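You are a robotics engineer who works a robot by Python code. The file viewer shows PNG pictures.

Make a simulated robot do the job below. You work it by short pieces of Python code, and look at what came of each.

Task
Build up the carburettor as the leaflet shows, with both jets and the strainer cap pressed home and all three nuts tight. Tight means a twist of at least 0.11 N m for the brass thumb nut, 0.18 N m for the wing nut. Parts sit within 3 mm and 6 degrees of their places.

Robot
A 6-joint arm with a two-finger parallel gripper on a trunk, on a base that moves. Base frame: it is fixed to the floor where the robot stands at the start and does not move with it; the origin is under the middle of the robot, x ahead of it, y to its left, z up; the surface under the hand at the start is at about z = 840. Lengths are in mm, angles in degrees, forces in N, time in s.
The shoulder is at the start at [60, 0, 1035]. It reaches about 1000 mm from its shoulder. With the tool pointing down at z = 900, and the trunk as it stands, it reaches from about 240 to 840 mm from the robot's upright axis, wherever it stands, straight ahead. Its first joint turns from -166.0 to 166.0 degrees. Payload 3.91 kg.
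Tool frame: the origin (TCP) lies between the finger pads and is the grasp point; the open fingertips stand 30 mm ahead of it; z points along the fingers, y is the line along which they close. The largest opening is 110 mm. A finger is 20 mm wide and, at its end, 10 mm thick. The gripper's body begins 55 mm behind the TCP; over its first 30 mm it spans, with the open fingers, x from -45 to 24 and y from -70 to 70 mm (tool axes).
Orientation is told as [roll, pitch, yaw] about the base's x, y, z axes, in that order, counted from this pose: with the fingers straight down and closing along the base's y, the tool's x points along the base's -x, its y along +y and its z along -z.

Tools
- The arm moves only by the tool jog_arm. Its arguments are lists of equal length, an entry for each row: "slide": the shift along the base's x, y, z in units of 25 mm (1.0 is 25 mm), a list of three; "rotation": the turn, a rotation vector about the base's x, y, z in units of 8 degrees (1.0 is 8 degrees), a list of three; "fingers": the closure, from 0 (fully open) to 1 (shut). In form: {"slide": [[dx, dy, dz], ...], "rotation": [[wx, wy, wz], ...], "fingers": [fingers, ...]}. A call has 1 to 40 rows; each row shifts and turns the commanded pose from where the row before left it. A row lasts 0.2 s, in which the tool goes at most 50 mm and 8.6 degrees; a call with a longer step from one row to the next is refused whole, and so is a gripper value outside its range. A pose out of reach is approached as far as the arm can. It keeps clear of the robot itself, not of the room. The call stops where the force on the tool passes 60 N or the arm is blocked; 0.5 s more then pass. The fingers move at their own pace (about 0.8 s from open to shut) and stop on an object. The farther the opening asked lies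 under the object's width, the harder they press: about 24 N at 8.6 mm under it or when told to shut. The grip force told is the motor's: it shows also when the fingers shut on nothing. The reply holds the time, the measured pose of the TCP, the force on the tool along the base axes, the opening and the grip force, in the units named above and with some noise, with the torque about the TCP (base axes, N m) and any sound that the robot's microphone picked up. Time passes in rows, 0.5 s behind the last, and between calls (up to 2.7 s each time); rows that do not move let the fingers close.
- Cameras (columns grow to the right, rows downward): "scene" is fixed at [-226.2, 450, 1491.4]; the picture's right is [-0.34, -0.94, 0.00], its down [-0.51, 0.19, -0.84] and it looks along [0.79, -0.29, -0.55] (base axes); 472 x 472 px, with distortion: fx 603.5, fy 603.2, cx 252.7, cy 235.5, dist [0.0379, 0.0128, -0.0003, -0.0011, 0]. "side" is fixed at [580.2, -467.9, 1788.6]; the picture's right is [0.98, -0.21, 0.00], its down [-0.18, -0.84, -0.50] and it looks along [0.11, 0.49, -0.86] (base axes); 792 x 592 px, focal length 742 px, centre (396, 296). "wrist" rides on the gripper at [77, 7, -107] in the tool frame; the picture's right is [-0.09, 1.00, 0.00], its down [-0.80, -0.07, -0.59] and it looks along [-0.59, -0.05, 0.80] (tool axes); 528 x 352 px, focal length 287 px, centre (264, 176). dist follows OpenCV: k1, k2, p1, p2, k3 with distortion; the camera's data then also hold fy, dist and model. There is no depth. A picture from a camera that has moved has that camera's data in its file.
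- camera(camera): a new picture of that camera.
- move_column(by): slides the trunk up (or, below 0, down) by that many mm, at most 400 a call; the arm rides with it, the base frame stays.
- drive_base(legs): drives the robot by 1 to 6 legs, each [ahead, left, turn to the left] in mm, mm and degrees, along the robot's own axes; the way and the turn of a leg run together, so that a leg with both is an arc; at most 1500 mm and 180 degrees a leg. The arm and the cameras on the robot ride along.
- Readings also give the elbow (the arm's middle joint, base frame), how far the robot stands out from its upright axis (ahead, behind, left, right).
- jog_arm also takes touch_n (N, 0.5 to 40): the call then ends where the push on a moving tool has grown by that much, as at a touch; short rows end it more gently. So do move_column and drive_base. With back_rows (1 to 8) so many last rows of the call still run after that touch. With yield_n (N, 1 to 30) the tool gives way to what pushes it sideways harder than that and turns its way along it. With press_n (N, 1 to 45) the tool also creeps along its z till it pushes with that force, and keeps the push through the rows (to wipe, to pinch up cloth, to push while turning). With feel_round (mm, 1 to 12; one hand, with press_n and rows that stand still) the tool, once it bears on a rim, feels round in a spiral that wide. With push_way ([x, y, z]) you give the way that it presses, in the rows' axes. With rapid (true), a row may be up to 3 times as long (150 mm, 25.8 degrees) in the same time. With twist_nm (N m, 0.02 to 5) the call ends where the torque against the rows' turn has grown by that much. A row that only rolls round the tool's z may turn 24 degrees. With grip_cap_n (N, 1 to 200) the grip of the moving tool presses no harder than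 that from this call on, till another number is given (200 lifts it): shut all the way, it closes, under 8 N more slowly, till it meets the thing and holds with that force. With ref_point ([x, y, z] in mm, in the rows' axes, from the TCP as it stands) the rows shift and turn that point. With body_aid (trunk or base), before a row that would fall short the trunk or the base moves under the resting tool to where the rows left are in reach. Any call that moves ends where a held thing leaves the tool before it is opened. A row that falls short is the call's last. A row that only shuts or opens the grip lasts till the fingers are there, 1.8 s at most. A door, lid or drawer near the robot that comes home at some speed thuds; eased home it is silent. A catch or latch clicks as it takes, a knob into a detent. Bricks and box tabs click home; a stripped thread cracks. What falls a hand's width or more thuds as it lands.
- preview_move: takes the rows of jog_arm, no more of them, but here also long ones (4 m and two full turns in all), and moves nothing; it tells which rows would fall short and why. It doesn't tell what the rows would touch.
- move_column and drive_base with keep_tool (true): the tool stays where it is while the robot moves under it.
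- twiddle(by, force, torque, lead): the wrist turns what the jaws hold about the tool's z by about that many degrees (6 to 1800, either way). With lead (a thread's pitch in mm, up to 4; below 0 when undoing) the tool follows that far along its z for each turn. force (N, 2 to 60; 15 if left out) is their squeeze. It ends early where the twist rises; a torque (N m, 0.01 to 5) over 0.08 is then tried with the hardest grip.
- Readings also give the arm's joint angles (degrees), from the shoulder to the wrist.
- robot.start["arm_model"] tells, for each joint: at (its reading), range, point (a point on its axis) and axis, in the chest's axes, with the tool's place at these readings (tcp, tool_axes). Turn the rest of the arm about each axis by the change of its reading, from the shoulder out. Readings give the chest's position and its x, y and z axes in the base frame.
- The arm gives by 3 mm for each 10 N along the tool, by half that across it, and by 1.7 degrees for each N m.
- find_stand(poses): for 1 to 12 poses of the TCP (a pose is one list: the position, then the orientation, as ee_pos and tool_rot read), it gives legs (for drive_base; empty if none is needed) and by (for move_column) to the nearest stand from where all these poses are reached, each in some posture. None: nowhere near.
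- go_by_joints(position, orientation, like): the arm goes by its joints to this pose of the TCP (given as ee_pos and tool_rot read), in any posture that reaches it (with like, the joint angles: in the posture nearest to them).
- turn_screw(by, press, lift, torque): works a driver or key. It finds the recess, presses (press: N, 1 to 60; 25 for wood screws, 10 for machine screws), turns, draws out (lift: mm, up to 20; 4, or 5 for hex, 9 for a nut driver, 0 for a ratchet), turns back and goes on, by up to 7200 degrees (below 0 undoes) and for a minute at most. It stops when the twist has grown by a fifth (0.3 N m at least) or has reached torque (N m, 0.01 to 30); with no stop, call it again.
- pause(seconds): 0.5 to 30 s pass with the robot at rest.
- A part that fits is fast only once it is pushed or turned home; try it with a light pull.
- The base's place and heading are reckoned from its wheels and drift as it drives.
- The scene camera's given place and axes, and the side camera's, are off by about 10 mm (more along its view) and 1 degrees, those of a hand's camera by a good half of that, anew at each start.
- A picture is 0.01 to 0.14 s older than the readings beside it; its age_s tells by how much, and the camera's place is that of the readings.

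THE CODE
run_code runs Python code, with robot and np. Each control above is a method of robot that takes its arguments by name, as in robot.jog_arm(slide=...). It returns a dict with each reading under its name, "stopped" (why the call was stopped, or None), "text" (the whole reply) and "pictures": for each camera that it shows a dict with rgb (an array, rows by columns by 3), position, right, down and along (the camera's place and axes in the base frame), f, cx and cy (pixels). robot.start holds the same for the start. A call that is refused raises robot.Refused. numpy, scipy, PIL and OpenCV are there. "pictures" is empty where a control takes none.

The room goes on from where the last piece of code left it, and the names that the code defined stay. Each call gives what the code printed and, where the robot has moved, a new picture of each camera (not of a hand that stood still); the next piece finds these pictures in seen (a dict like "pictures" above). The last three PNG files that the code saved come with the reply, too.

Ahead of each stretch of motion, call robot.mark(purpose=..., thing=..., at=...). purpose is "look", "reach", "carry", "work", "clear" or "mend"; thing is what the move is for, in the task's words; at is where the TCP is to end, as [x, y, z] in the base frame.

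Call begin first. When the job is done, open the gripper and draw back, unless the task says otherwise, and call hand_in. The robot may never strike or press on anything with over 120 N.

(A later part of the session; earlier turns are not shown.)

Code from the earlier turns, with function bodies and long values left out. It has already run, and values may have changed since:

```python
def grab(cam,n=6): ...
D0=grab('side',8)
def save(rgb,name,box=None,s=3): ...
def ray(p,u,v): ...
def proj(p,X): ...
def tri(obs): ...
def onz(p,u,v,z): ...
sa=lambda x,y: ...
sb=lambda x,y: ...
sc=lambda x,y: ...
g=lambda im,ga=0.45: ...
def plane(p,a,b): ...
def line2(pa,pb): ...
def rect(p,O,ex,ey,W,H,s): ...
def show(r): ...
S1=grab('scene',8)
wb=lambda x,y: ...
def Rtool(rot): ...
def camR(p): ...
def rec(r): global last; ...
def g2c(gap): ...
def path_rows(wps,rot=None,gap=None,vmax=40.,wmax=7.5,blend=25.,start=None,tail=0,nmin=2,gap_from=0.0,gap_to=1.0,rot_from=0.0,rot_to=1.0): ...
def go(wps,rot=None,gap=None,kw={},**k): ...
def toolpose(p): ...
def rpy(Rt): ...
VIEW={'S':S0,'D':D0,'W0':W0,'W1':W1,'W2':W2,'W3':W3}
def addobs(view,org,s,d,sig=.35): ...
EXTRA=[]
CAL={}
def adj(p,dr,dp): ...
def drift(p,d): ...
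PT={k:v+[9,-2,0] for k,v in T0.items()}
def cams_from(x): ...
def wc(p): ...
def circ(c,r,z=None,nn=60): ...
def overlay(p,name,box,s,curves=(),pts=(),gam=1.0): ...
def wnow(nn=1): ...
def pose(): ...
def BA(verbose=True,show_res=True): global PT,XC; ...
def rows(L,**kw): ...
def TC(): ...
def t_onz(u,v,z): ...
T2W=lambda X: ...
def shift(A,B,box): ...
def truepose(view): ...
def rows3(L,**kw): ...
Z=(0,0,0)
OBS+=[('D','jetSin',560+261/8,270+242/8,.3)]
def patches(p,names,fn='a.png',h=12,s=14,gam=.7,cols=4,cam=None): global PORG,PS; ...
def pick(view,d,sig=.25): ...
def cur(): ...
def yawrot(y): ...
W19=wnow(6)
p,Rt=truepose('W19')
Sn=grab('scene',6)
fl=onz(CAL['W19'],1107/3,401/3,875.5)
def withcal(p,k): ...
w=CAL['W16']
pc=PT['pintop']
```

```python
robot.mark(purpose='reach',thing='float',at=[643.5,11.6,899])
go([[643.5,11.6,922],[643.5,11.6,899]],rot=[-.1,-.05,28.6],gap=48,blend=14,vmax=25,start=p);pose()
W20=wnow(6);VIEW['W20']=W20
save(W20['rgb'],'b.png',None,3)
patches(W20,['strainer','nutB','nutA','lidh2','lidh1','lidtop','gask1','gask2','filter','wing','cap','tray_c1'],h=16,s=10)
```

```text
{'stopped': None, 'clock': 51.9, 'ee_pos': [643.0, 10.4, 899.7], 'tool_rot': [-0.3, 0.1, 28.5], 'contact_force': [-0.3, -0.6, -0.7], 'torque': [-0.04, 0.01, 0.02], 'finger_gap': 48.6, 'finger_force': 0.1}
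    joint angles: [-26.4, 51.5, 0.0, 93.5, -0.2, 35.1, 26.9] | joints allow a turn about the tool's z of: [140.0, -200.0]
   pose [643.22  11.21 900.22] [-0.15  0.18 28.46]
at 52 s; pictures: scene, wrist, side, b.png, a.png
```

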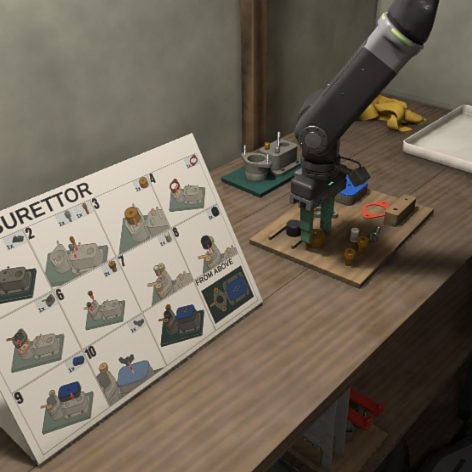

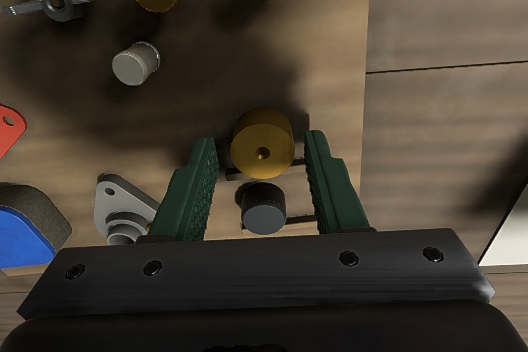

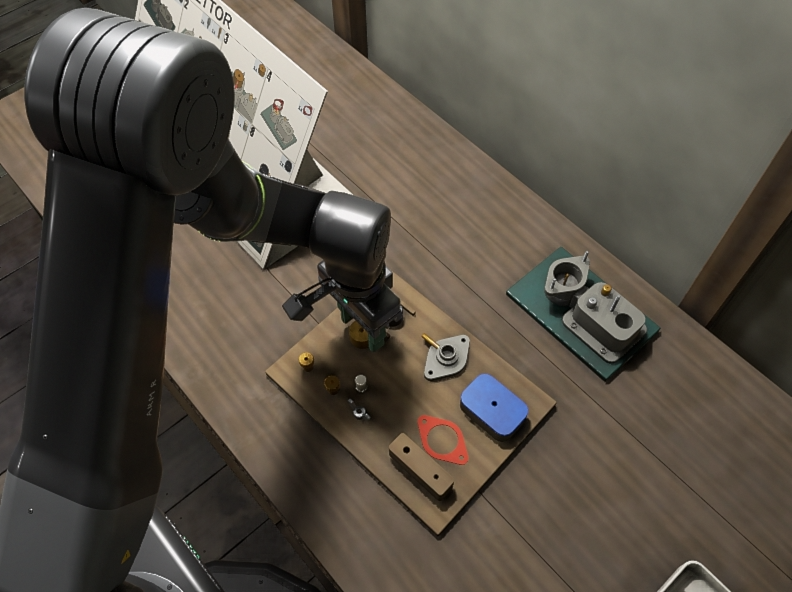

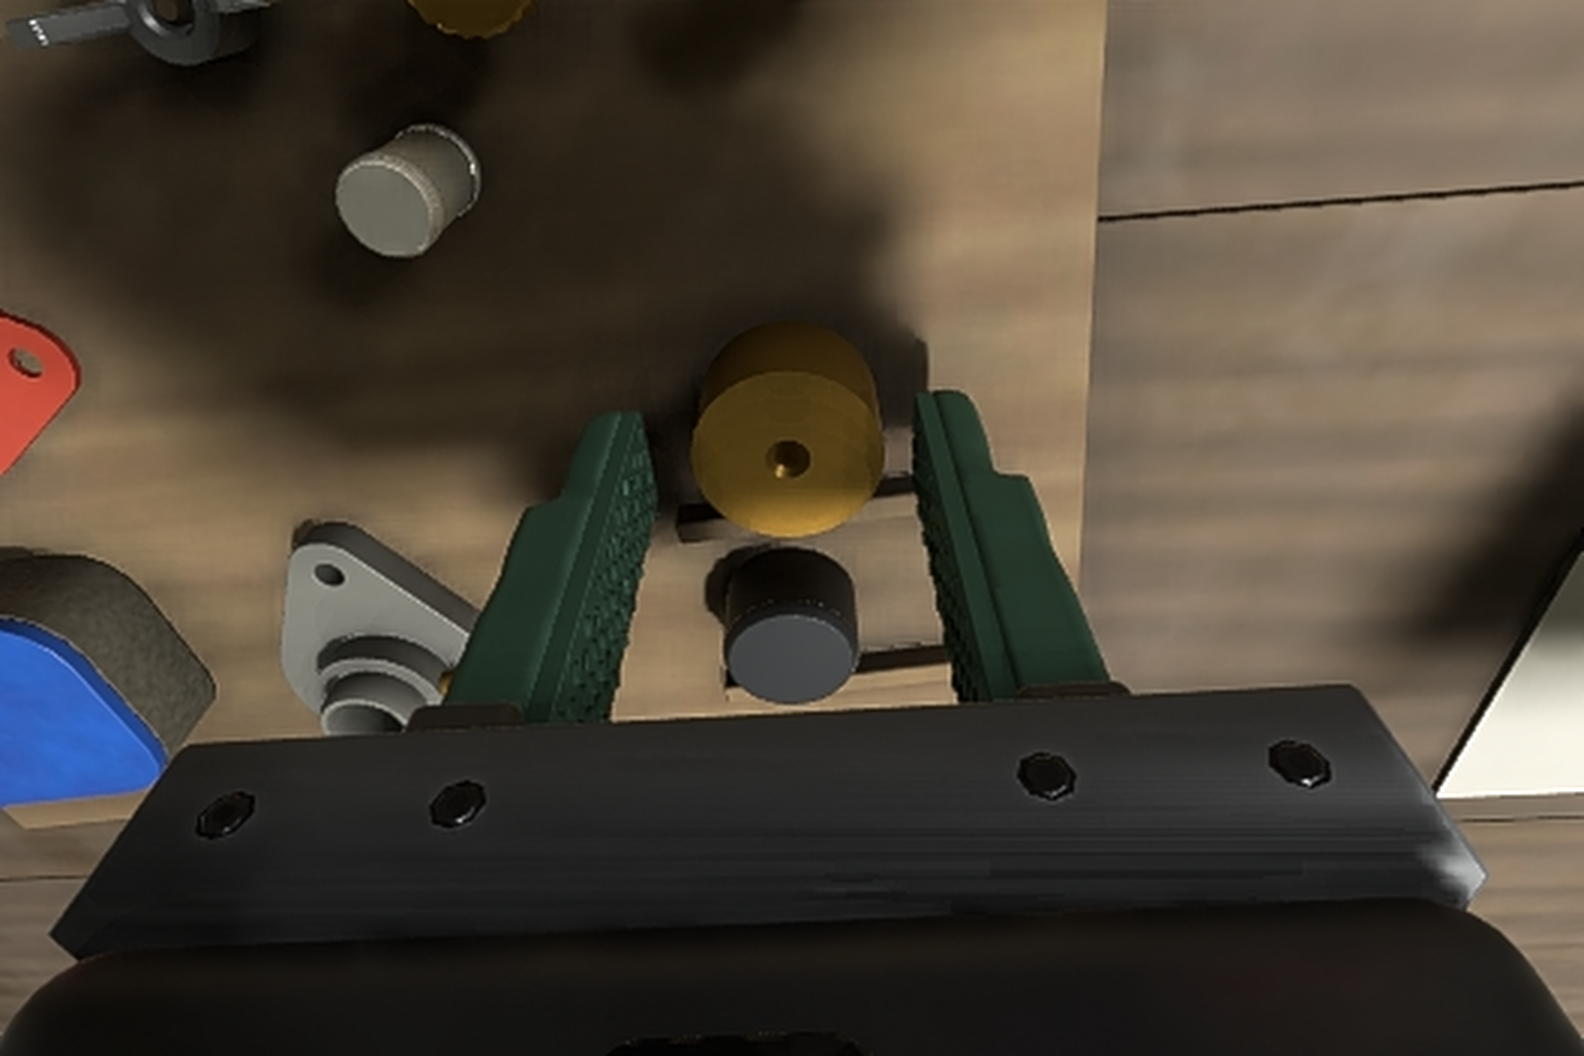

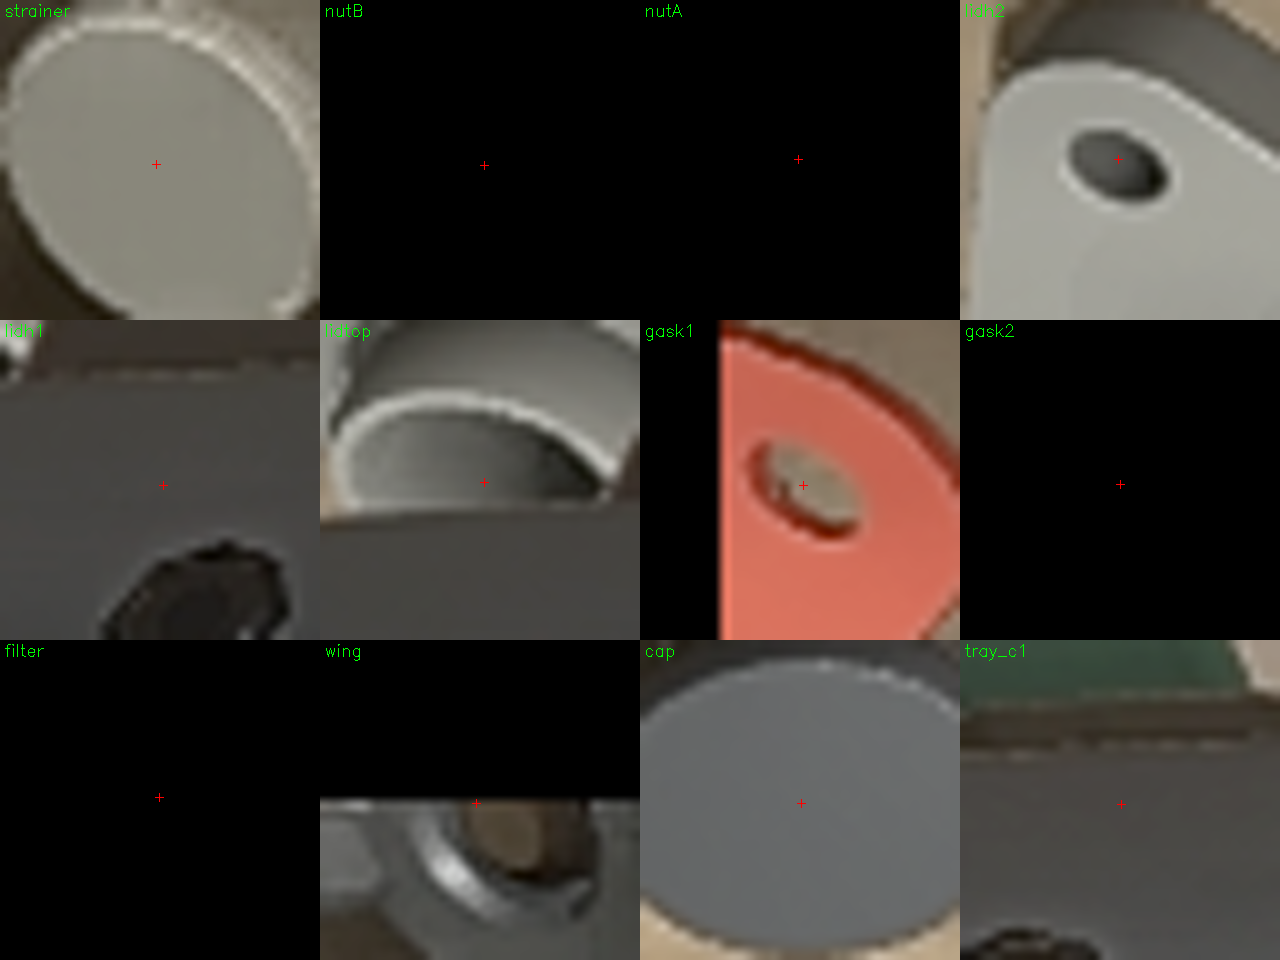

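```python
pick('W20',{'lidh2':(1118,166),'gask1':(804,489),'strainer':(161,177),'cap':(806,808)},.3)
OBS+=[('W19','float2',1107/3,401/3,.25),('W20','float2',789/3,459/3,.25),('S','float2',316.7,232.7,.5)]
BA(['float2','cap','strainer'])
p,Rt=truepose('W20');print(p.round(2),rpy(Rt).round(2),'float in tool',(Rt.T@(PT['float2']-p)).round(2))
rows3([((-.2,.4,-.8),(.15,-.05,0),None),(Z,Z,1.0),(Z,Z,None)],grip_cap_n=14);pose()
W21=wnow(4)
save(g(W21['rgb'],.7),'a.png',(200,90,330,200),9)
```

```text
mount [-0.18  0.49 -0.47  0.71 -2.02 -8.7 ] [0.09 0.08 0.08 0.25 0.56 0.7 ] drift [ 6.2  -4.96 -0.36 -0.57  0.17  0.05] fing [-0.82  0.9  -2.31 -0.04] cost 89.1 n 329
  res D pl1 [ 0.  -1.2]
  res W1 pl1 [-1.5  0.2]
  res S float2 [-1.6  1.2]
float2 [644.1  13.  874.1] [0.7 0.6 1.1]
cap [691.5  34.7 874.7] [0.7 0.5 0.8]
strainer [626.4 -61.8 878. ] [0.5 0.4 0.6]
[643.37  11.26 899.87] [-0.18  0.17 28.51] float in tool [-1.53  1.25 25.81]
{'stopped': None, 'clock': 53.4, 'ee_pos': [643.2, 10.6, 899.2], 'tool_rot': [-0.2, 0.0, 28.5], 'contact_force': [-0.9, -0.6, 2.6], 'torque': [0.02, 0.01, 0.0], 'finger_gap': 34.9, 'finger_force': 13.9}
    mean force: [-0.39, -0.27, 2.1] | joint angles: [-26.3, 51.6, 0.0, 93.5, -0.1, 34.9, 26.8] | joints allow a turn about the tool's z of: [140.0, -200.0]
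   pose [642.83  10.87 899.93] [-0.14  0.07 28.54]
at 53 s; pictures: scene, wrist, side, a.png
```

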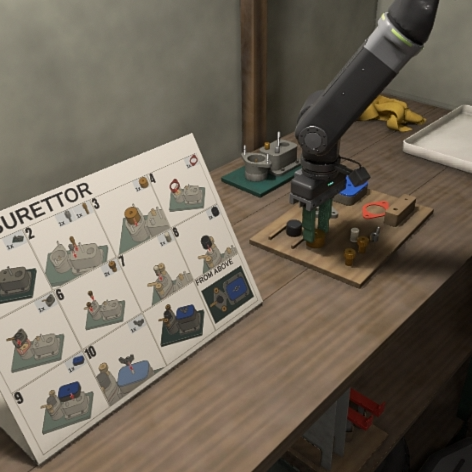

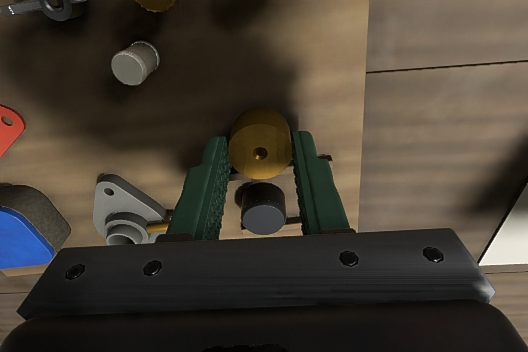

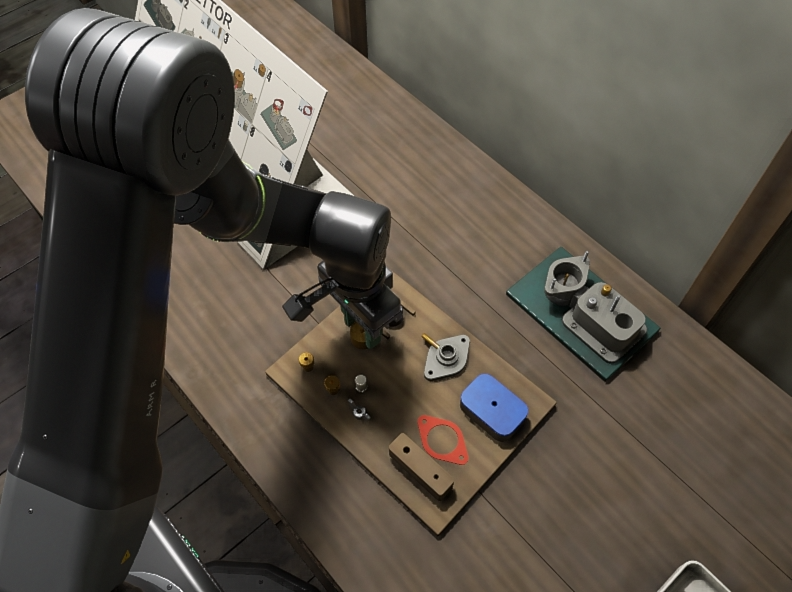

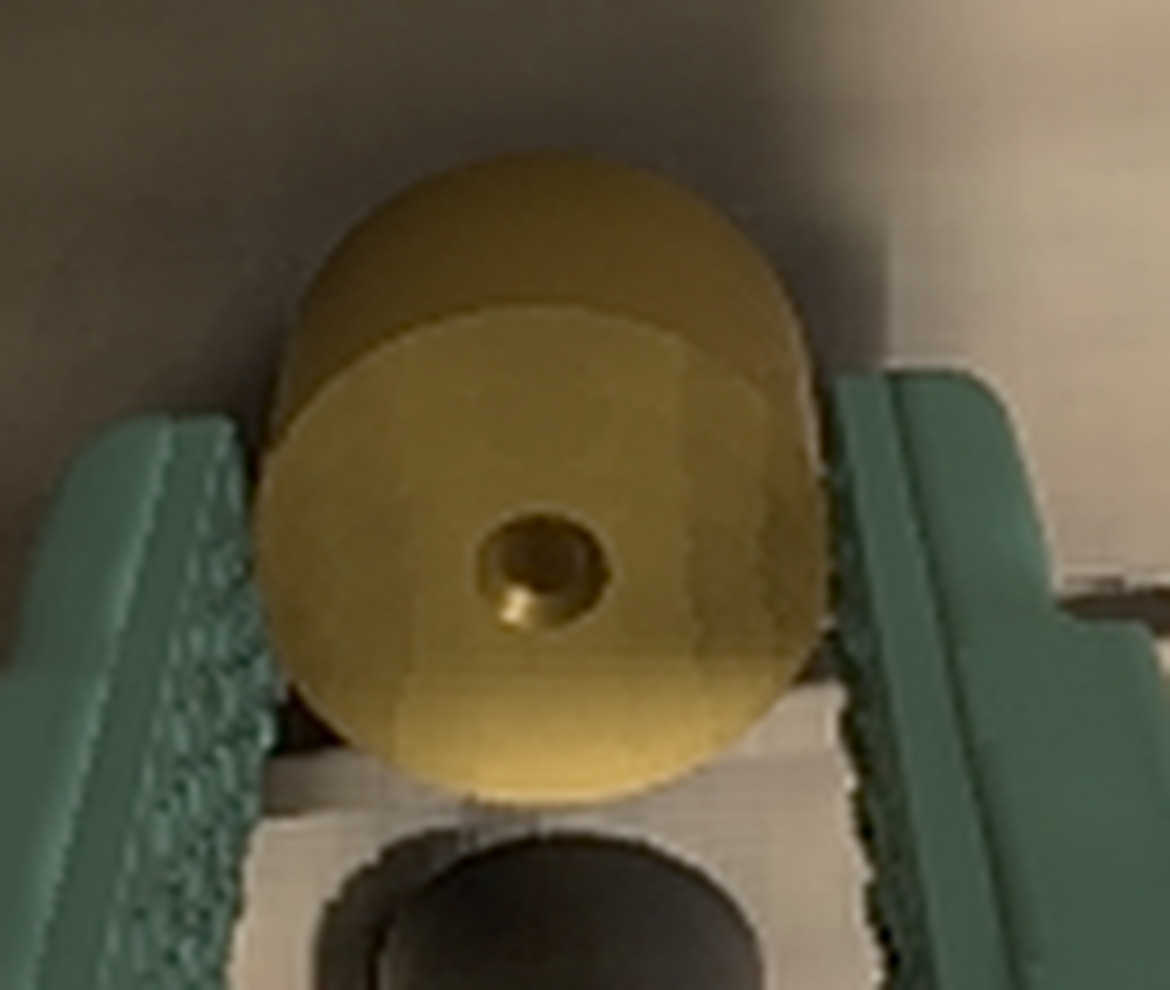

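```python
robot.mark(purpose='carry',thing='float',at=[942,20.5,931])
p,_=cur()
go([[p[0],p[1],975],[938,20,1000],[941,20.2,957]],blend=35,vmax=42);pose()
W22=wnow(6);VIEW['W22']=W22
save(W22['rgb'],'b.png',(130,20,400,240),5)
patches(W22,['studNtop','studFtop','bolt1','bolt2','jetSin','studtop','pl1','pl2'])
```

```text
{'stopped': None, 'clock': 56.2, 'ee_pos': [943.9, 20.2, 955.9], 'tool_rot': [-0.1, 0.2, 28.6], 'contact_force': [-0.4, 0.0, -0.6], 'torque': [0.0, -0.02, -0.02], 'finger_gap': 34.9, 'finger_force': 14.1}
    joint angles: [-6.3, 69.5, 0.0, 38.2, -0.1, 72.2, 6.7] | joints allow a turn about the tool's z of: [160.0, -170.0]
   pose [943.33  19.95 956.44] [-0.09  0.08 28.51]
at 56 s; pictures: scene, wrist, side, b.png, a.png
```

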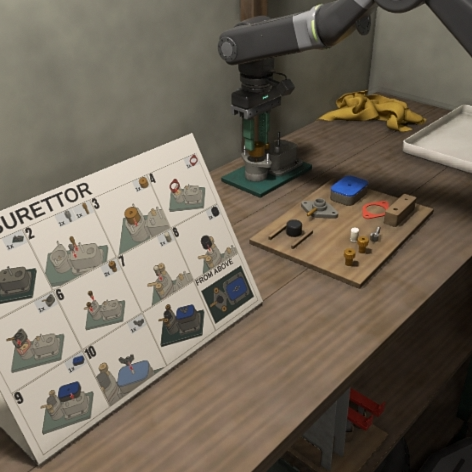

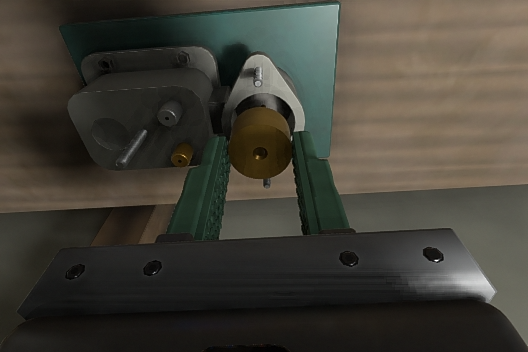

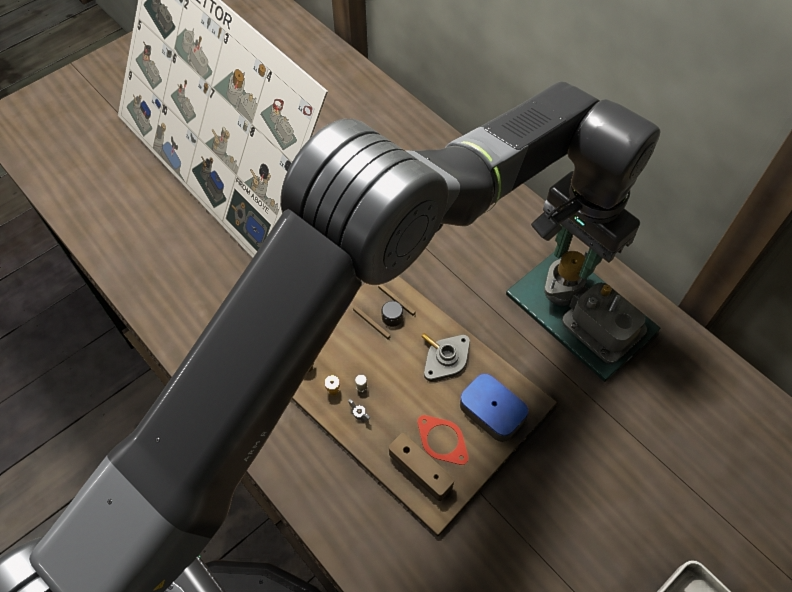

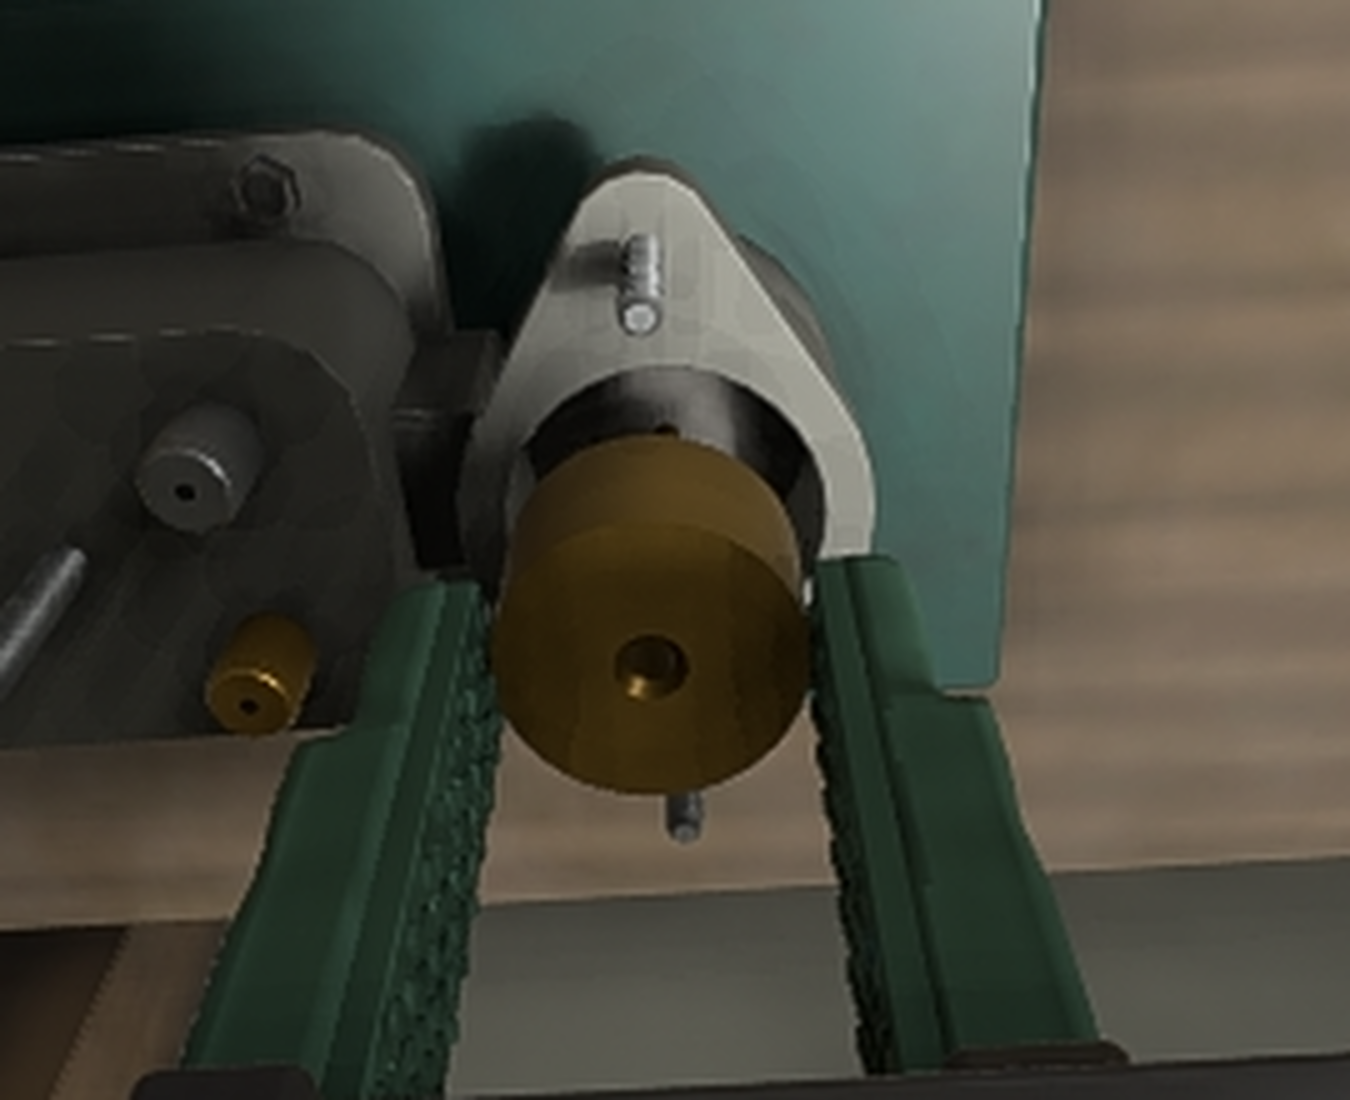

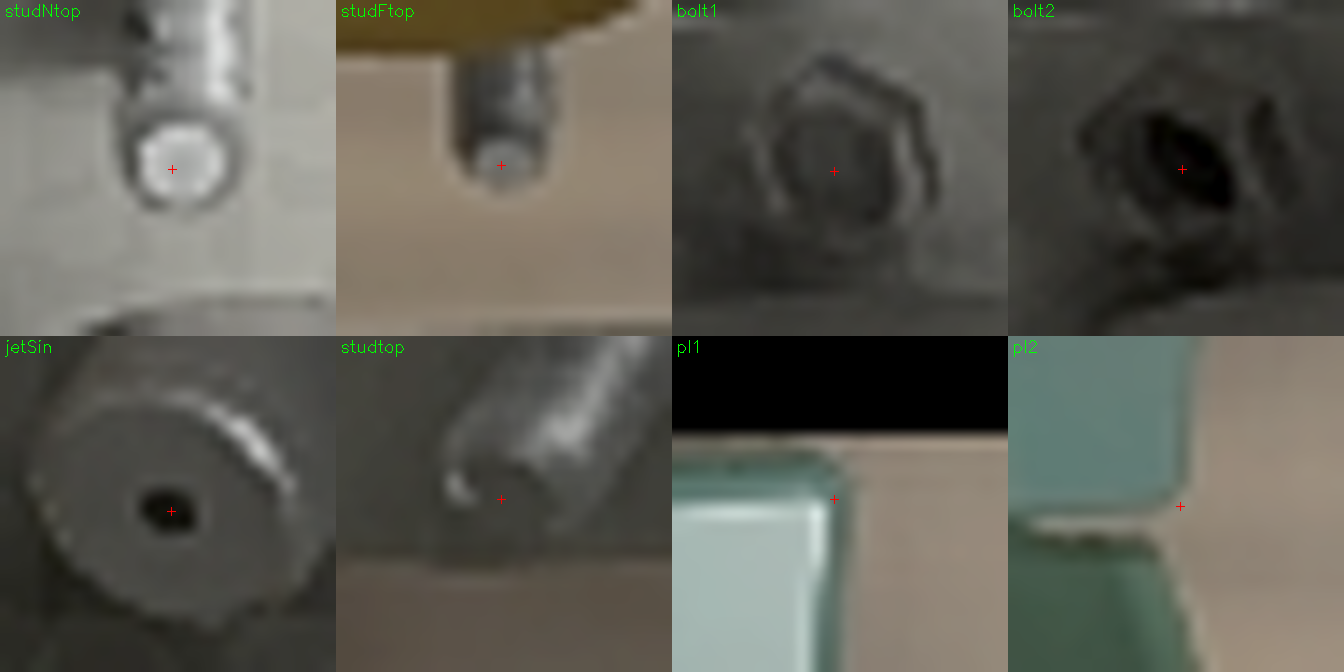

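```python
pick('W22',{'studNtop':(182,163),'studFtop':(503,164),'bolt1':(836,168),'jetSin':(168,511),'pl1':(832,500),'pl2':(1184,504)})
pick('W22',{'studtop':(497,508)},.4)
OBS+=[('W22','jetBin',130+248/5,20+706/5,.3),('W16','jetBin',545/2,364.5/2,.5)]
EXTRA.append(lambda d:np.array([(d['jetBin'][0]-d['holeBig'][0])/.3,(d['jetBin'][1]-d['holeBig'][1])/.3]))
BA(['jetSin','jetBin','studNtop','studFtop','pintop','studtop'])
p,Rt=truepose('W22');print(p.round(2),rpy(Rt).round(2))
for zt in (24.2,25.2):
    top=t_onz(130+651/5,20+667/5,zt);print(zt,top.round(2),(PT['pintop']-T2W([top[0],top[1],55])).round(2))
cen=(PT['studNtop']+PT['studFtop'])/2;print(cen)
top=t_onz(130+651/5,20+667/5,24.5)
overlay(CAL['W22'],'a.png',(210,70,310,195),9,[T2W(circ(top,17.8)),T2W(circ(top,17.8,46.5)),circ(cen,20.4,899.2)],gam=.6)
```

```text
mount [-0.18  0.48 -0.47  0.73 -2.06 -8.8 ] [0.08 0.07 0.08 0.24 0.55 0.69] drift [ 6.22 -4.98 -0.36 -0.59  0.16  0.05] fing [-0.82  0.91 -2.26  0.02] cost 92.7 n 346
  res D pl1 [ 0.1 -1.2]
  res W1 pl1 [-1.5  0.2]
  res S float2 [-1.6  1.2]
jetSin [955.3 -34.8 913.1] [0.5 0.3 0.7]
jetBin [981.7 -20.6 913.2] [0.7 0.4 0.8]
studNtop [912.6   4.7 920.4] [0.5 0.3 0.7]
studFtop [972.7  37.4 920.2] [0.6 0.4 0.7]
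pintop [942.5  21.  895.9] [0.5 0.4 0.8]
studtop [980.4 -49.  937.2] [0.6 0.4 0.7]
[943.15  19.72 956.65] [-0.06  0.08 28.5 ]
24.2 [-0.74 -0.12 24.2 ] [-1.33  1.14 -5.71]
25.2 [-1.36 -0.18 25.2 ] [-1.91  0.9  -5.71]
[942.61777674  21.03572961 920.29482297]
at 56 s; pictures: a.png
```

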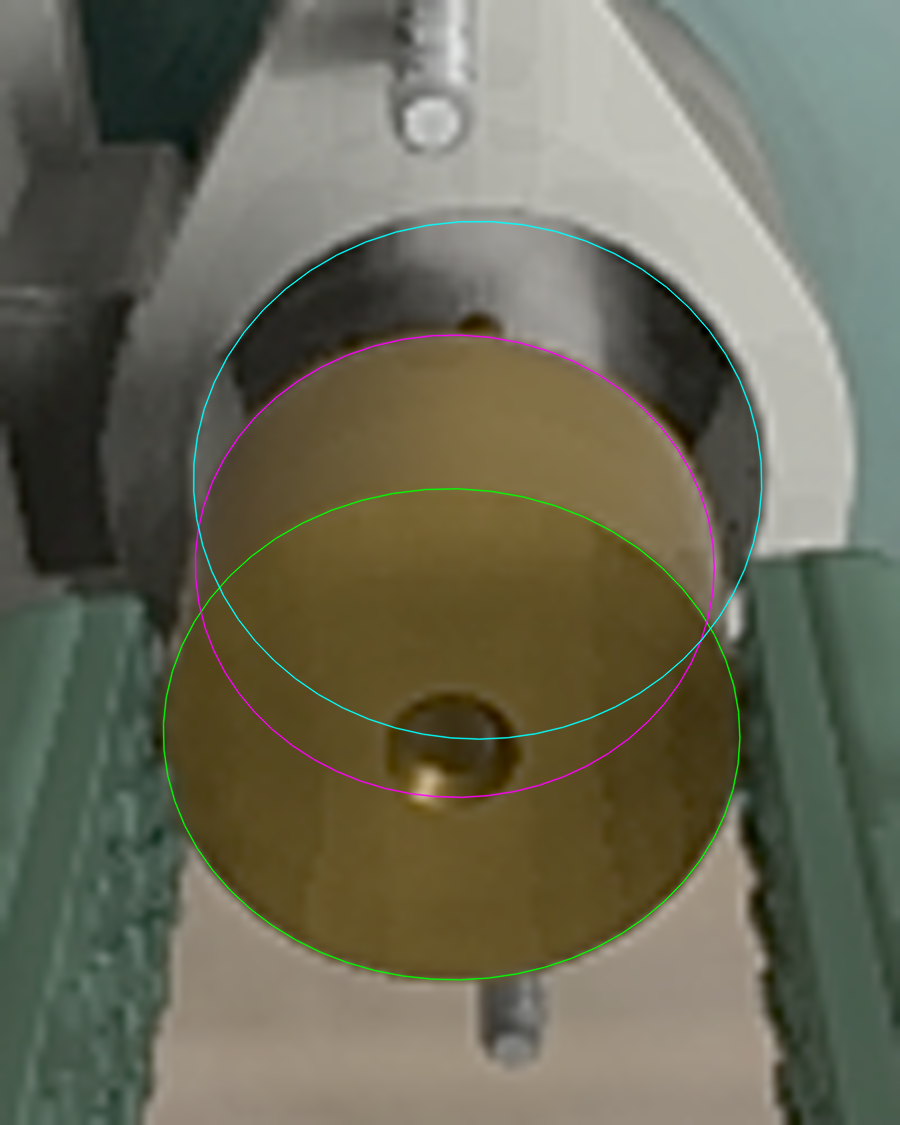

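```python
rows([(-1.5,1.1,-4,0,None),(0,0,-4,0,None)]+[(0,0,-3,0,None)]*5+[(0,0,-2.4,0,None)],touch_n=3);pose()
W23=wnow(4)
save(g(W23['rgb'],.6),'a.png',(200,70,330,200),9)
```

```text
{'stopped': None, 'clock': 58.2, 'ee_pos': [939.9, 21.3, 930.4], 'tool_rot': [-0.1, 0.2, 28.6], 'contact_force': [-0.1, 1.0, -0.2], 'torque': [0.02, 0.01, -0.01], 'finger_gap': 34.9, 'finger_force': 13.6}
    joint angles: [-6.5, 71.2, 0.0, 39.1, -0.1, 69.7, 6.8] | joints allow a turn about the tool's z of: [160.0, -180.0]
   pose [940.03  21.   930.29] [-0.12 -0.   28.5 ]
at 58 s; pictures: scene, wrist, side, a.png
```

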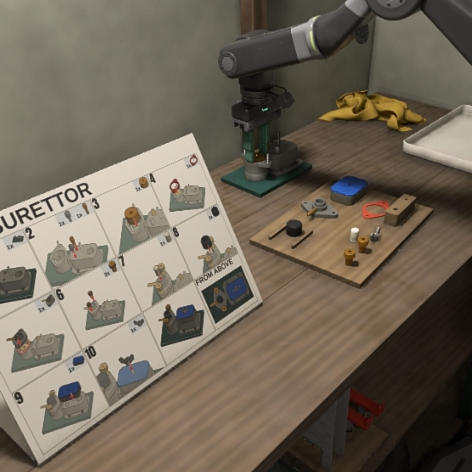

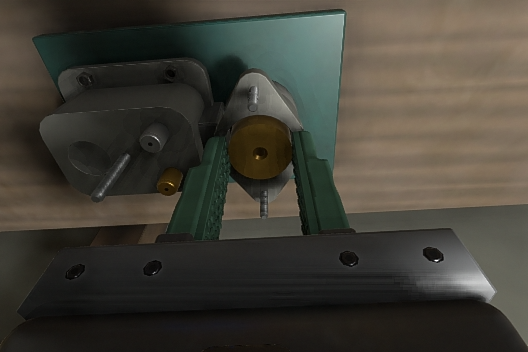

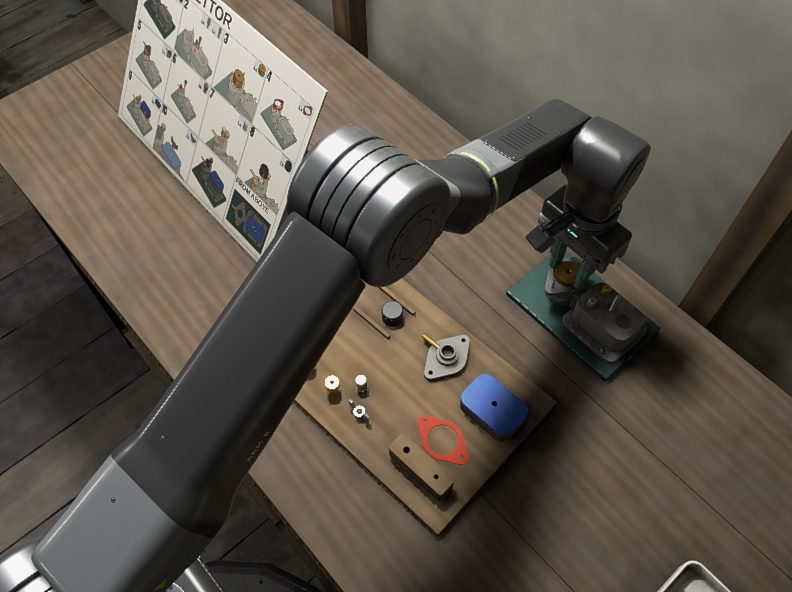

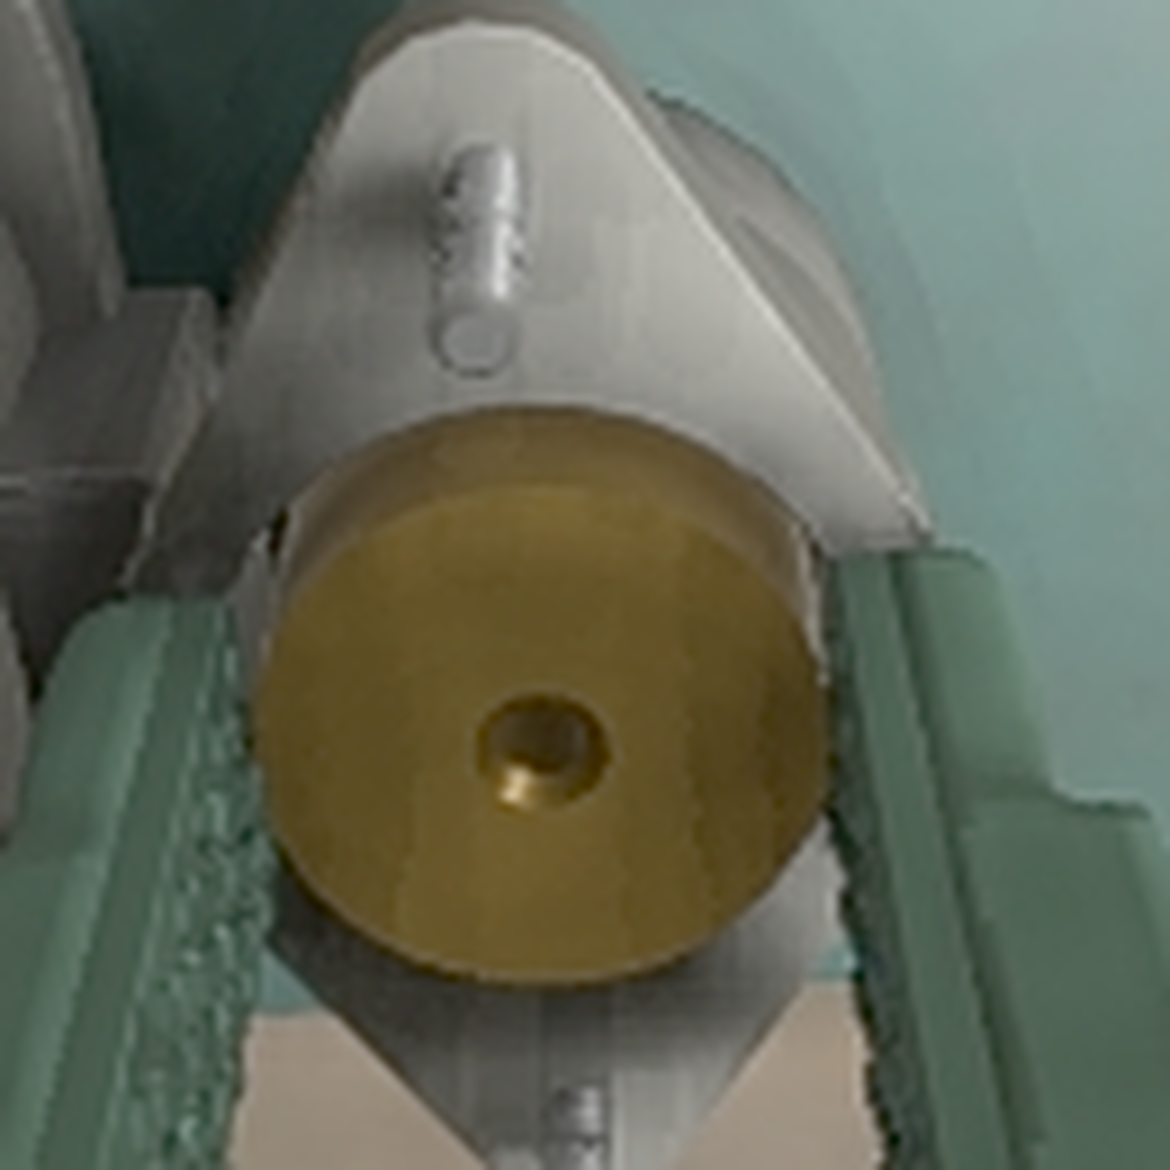

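```python
robot.mark(purpose='clear',thing='float',at=[941,21,975])
rows([(0,0,0,0,g2c(44)),(0,0,0,0,None)]);pose()
W24=wnow(4)
save(g(W24['rgb'],.6),'a.png',(200,70,330,200),9)
n=np.array([.872,.49,0]);t=np.array([.49,-.872,0])
for uv in [(370,57),(530,185),(680,305),(790,397)]:
    X=onz(CAL['D'],*uv,842);print('back edge',round(X@n),round(X@t))
for uv in [(0,212),(100,206),(440,188),(527,183)]:
    X=onz(CAL['W22'],*uv,842);print('back edge w',round(X@n),round(X@t))
save(g(S1['rgb'],.6),'b.png',(220,0,400,170),6)
save(g(D0['rgb'],.6),'c.png',(620,100,792,420),4)
```

```text
{'stopped': None, 'clock': 59.2, 'ee_pos': [940.4, 21.0, 930.6], 'tool_rot': [-0.1, 0.2, 28.6], 'contact_force': [-0.4, 0.2, 0.1], 'torque': [0.04, 0.03, 0.01], 'finger_gap': 44.1, 'finger_force': 0.1}
    mean force: [0.12, -0.17, 0.16] | joint angles: [-6.4, 71.3, 0.0, 38.9, -0.1, 69.8, 6.8] | joints allow a turn about the tool's z of: [160.0, -180.0]
   pose [940.48  20.72 930.45] [-0.14  0.06 28.51]
back edge 962 -128
back edge 953 273
back edge 947 573
back edge 938 762
back edge w 938 739
back edge w 939 628
back edge w 946 275
back edge w 948 190
at 59 s; pictures: scene, wrist, side, a.png, b.png, c.png
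```

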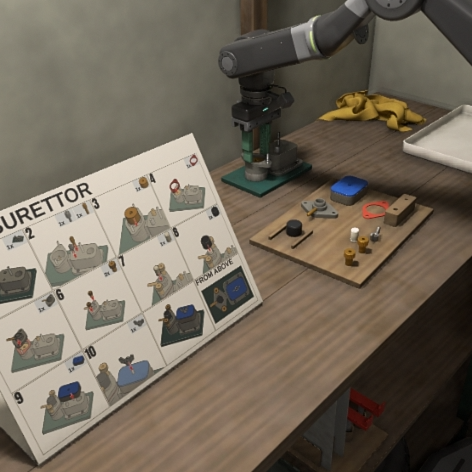

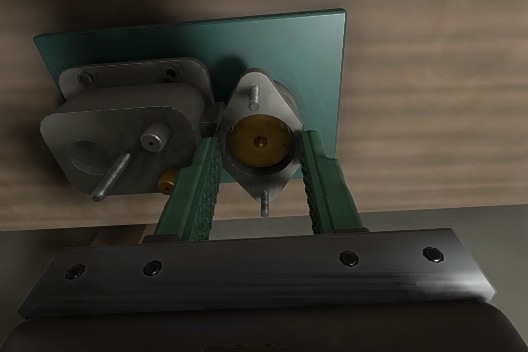

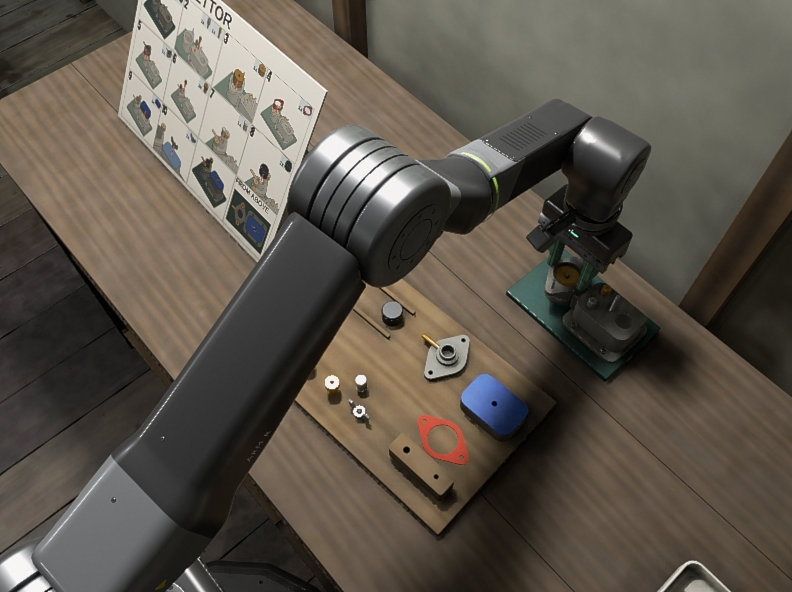

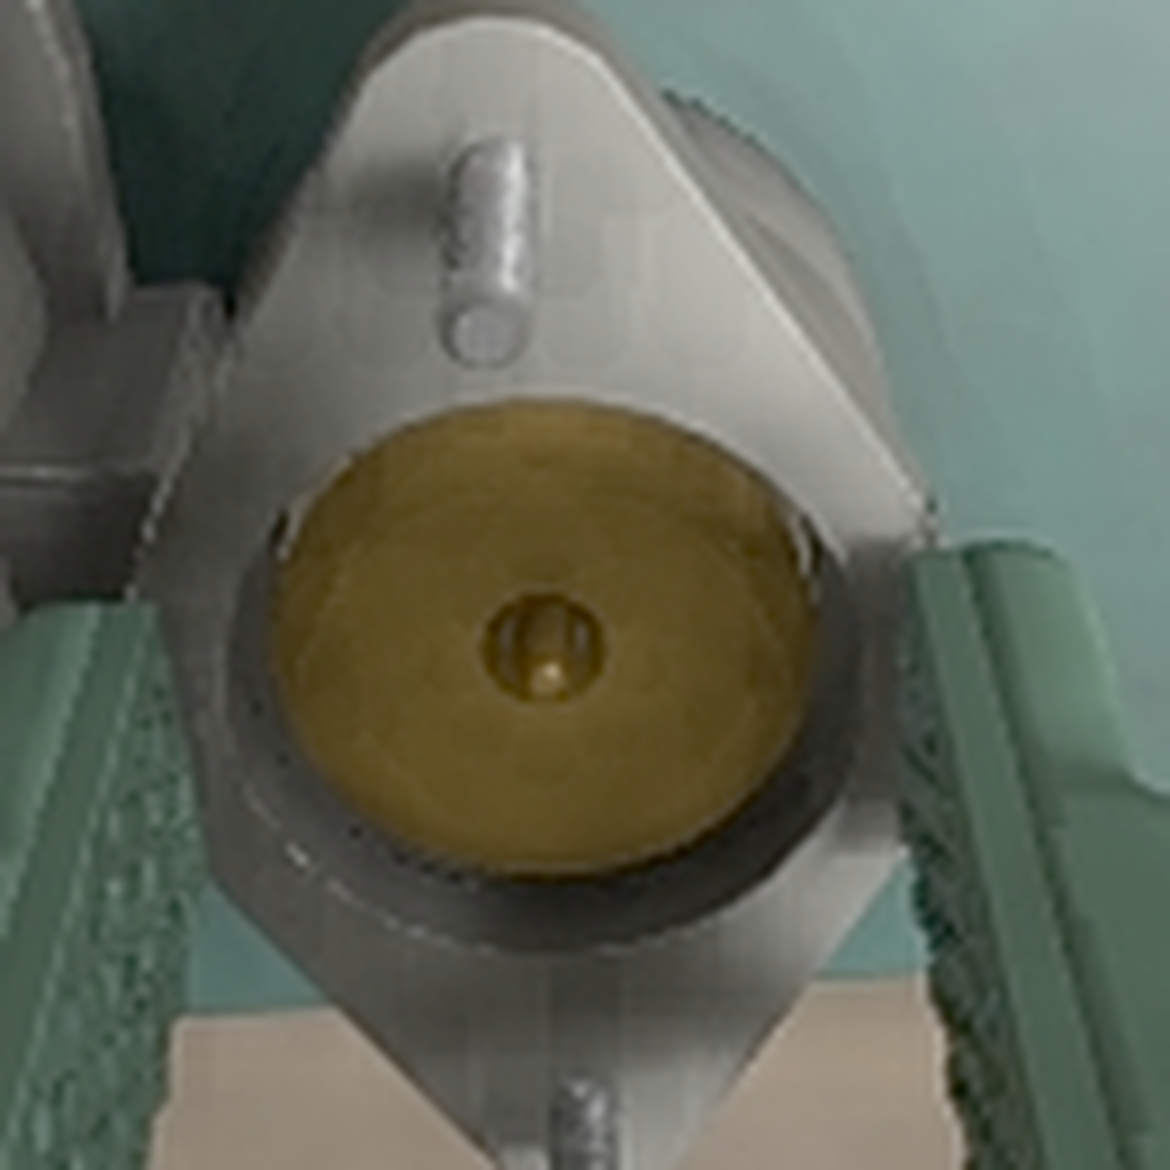

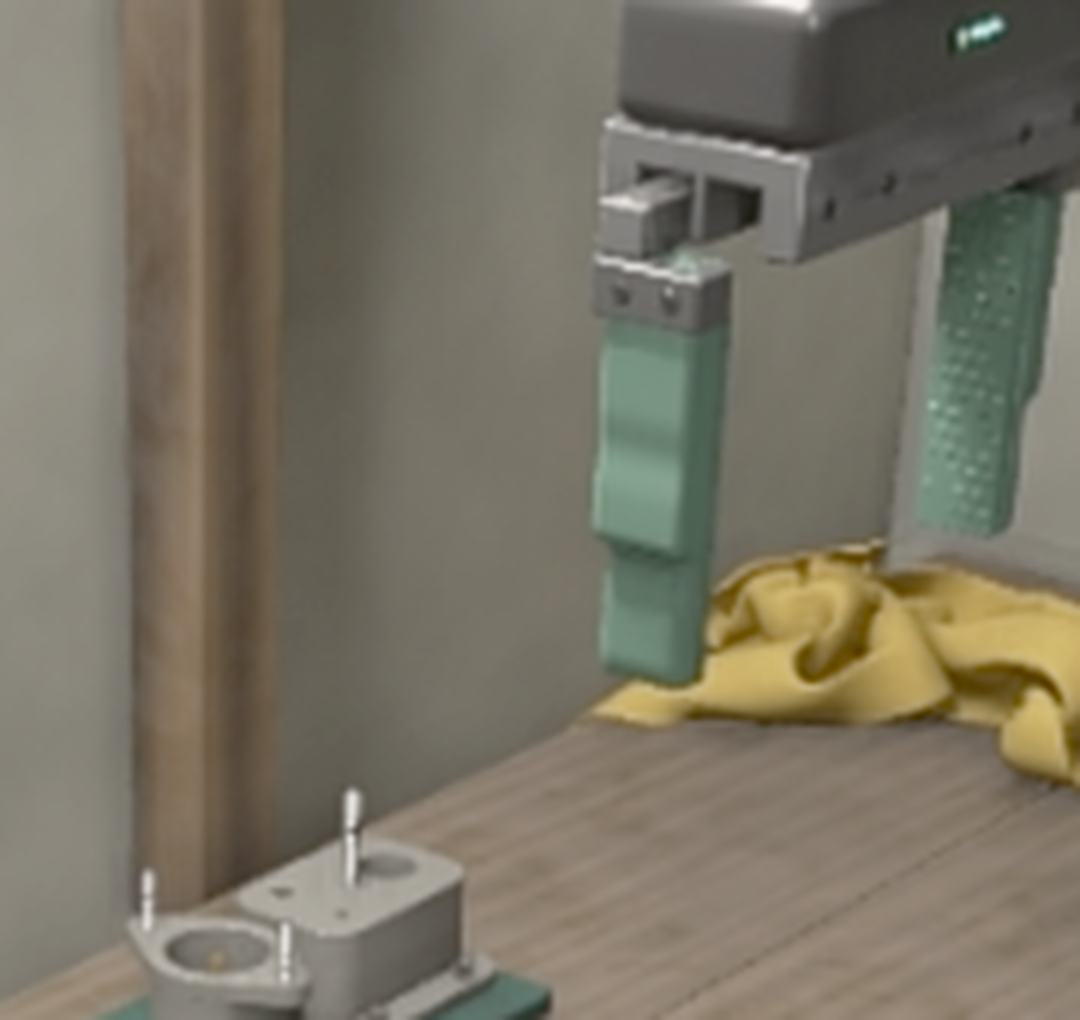

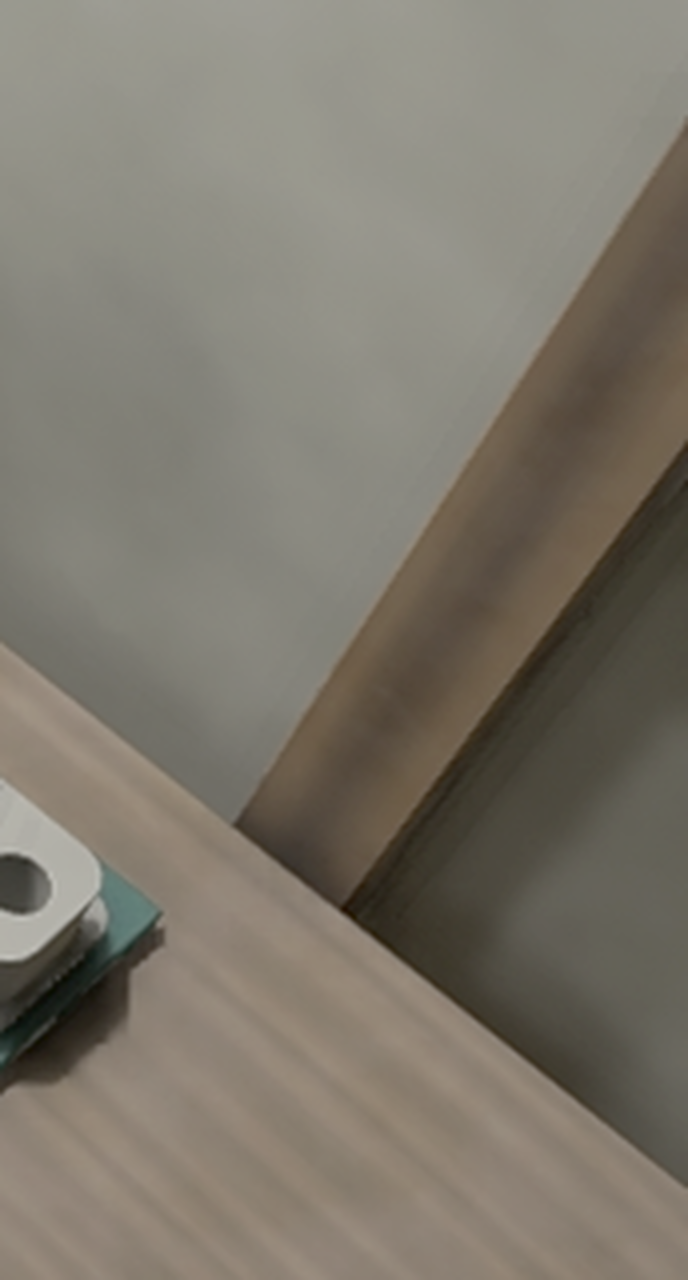

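```python
def vline(obs):
    A=[];b=[]
    for p,u,v in obs:
        o,d=ray(p,u,v);nn=np.array([-d[1],d[0]]);nn/=np.linalg.norm(nn);A.append(nn);b.append(nn@o[:2])
    X=np.linalg.lstsq(np.array(A),np.array(b),rcond=None)[0];return round(X@n[:2]),round(X@t[:2])
print('post front-left',vline([(CAL['S'],220+203/6,80),(CAL['D'],620+420/4,100+540/4)]))
print('post front-right',vline([(CAL['S'],220+280/6,80),(CAL['D'],620+500/4,100+690/4)]))
print('post back-left (wall)',vline([(CAL['S'],220+129/6,80),(CAL['W13'],470/3,450/3)]),vline([(CAL['S'],220+129/6,80),(CAL['D'],620+420/4,100+540/4)]))
for k in ('studFtop','studNtop','studtop','pintop'):print(k,round(PT[k]@n),round(PT[k]@t))
VIEW['W24']=W24
print('float top z',[ (z,onz(wc(W24),200+546/9,70+650/9,z).round(1)) for z in (892,894,896)])
```

```text
post front-left (949, 573)
post front-right (947, 619)
post back-left (wall) (986, 570) (983, 567)
studFtop 866 444
studNtop 798 443
studtop 831 523
pintop 832 443
float top z [(892, array([942.1,  21.2, 892. ])), (894, array([941.1,  20.8, 894. ])), (896, array([940. ,  20.3, 896. ]))]
at 59 s; pictures: none, as the robot has not moved
```

```python
gc=(PT['gask1']+PT['gask2'])/2;gv=PT['gask1']-PT['gask2'];gy=np.degrees(np.arctan2(gv[1],gv[0]))-90;print(gc,gy,np.linalg.norm(gv))
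robot.mark(purpose='reach',thing='gasket',at=[gc[0],gc[1],883.5])
p,_=cur()
go([[p[0],p[1],985],[gc[0]+.7,gc[1],965],[gc[0]+.7,gc[1],900]],rot=yawrot(gy),gap=100,blend=35,vmax=42,gap_from=.15,gap_to=.7);pose()
W25=wnow(6);VIEW['W25']=W25
save(W25['rgb'],'b.png',(110,60,420,240),5)
patches(W25,['gask1','gask2','filter','lidh2','lidh1','lidtop','blkhole','tray_c4'])
```

```text
[ 714.0227307  -158.83525667  854.98822341] 30.28140385004005 68.31356346508157
{'stopped': None, 'clock': 62.1, 'ee_pos': [715.2, -157.4, 900.0], 'tool_rot': [0.0, 0.0, 30.4], 'contact_force': [-0.5, -0.4, -1.2], 'torque': [0.05, 0.0, 0.0], 'finger_gap': 99.8, 'finger_force': 0.1}
    joint angles: [-4.5, 48.9, 0.0, 101.3, -0.2, 29.7, 3.1] | joints allow a turn about the tool's z of: [170.0, -170.0]
   pose [ 714.82 -157.75  900.96] [-0.12 -0.14 30.44]
at 62 s; pictures: scene, wrist, side, b.png, a.png
```

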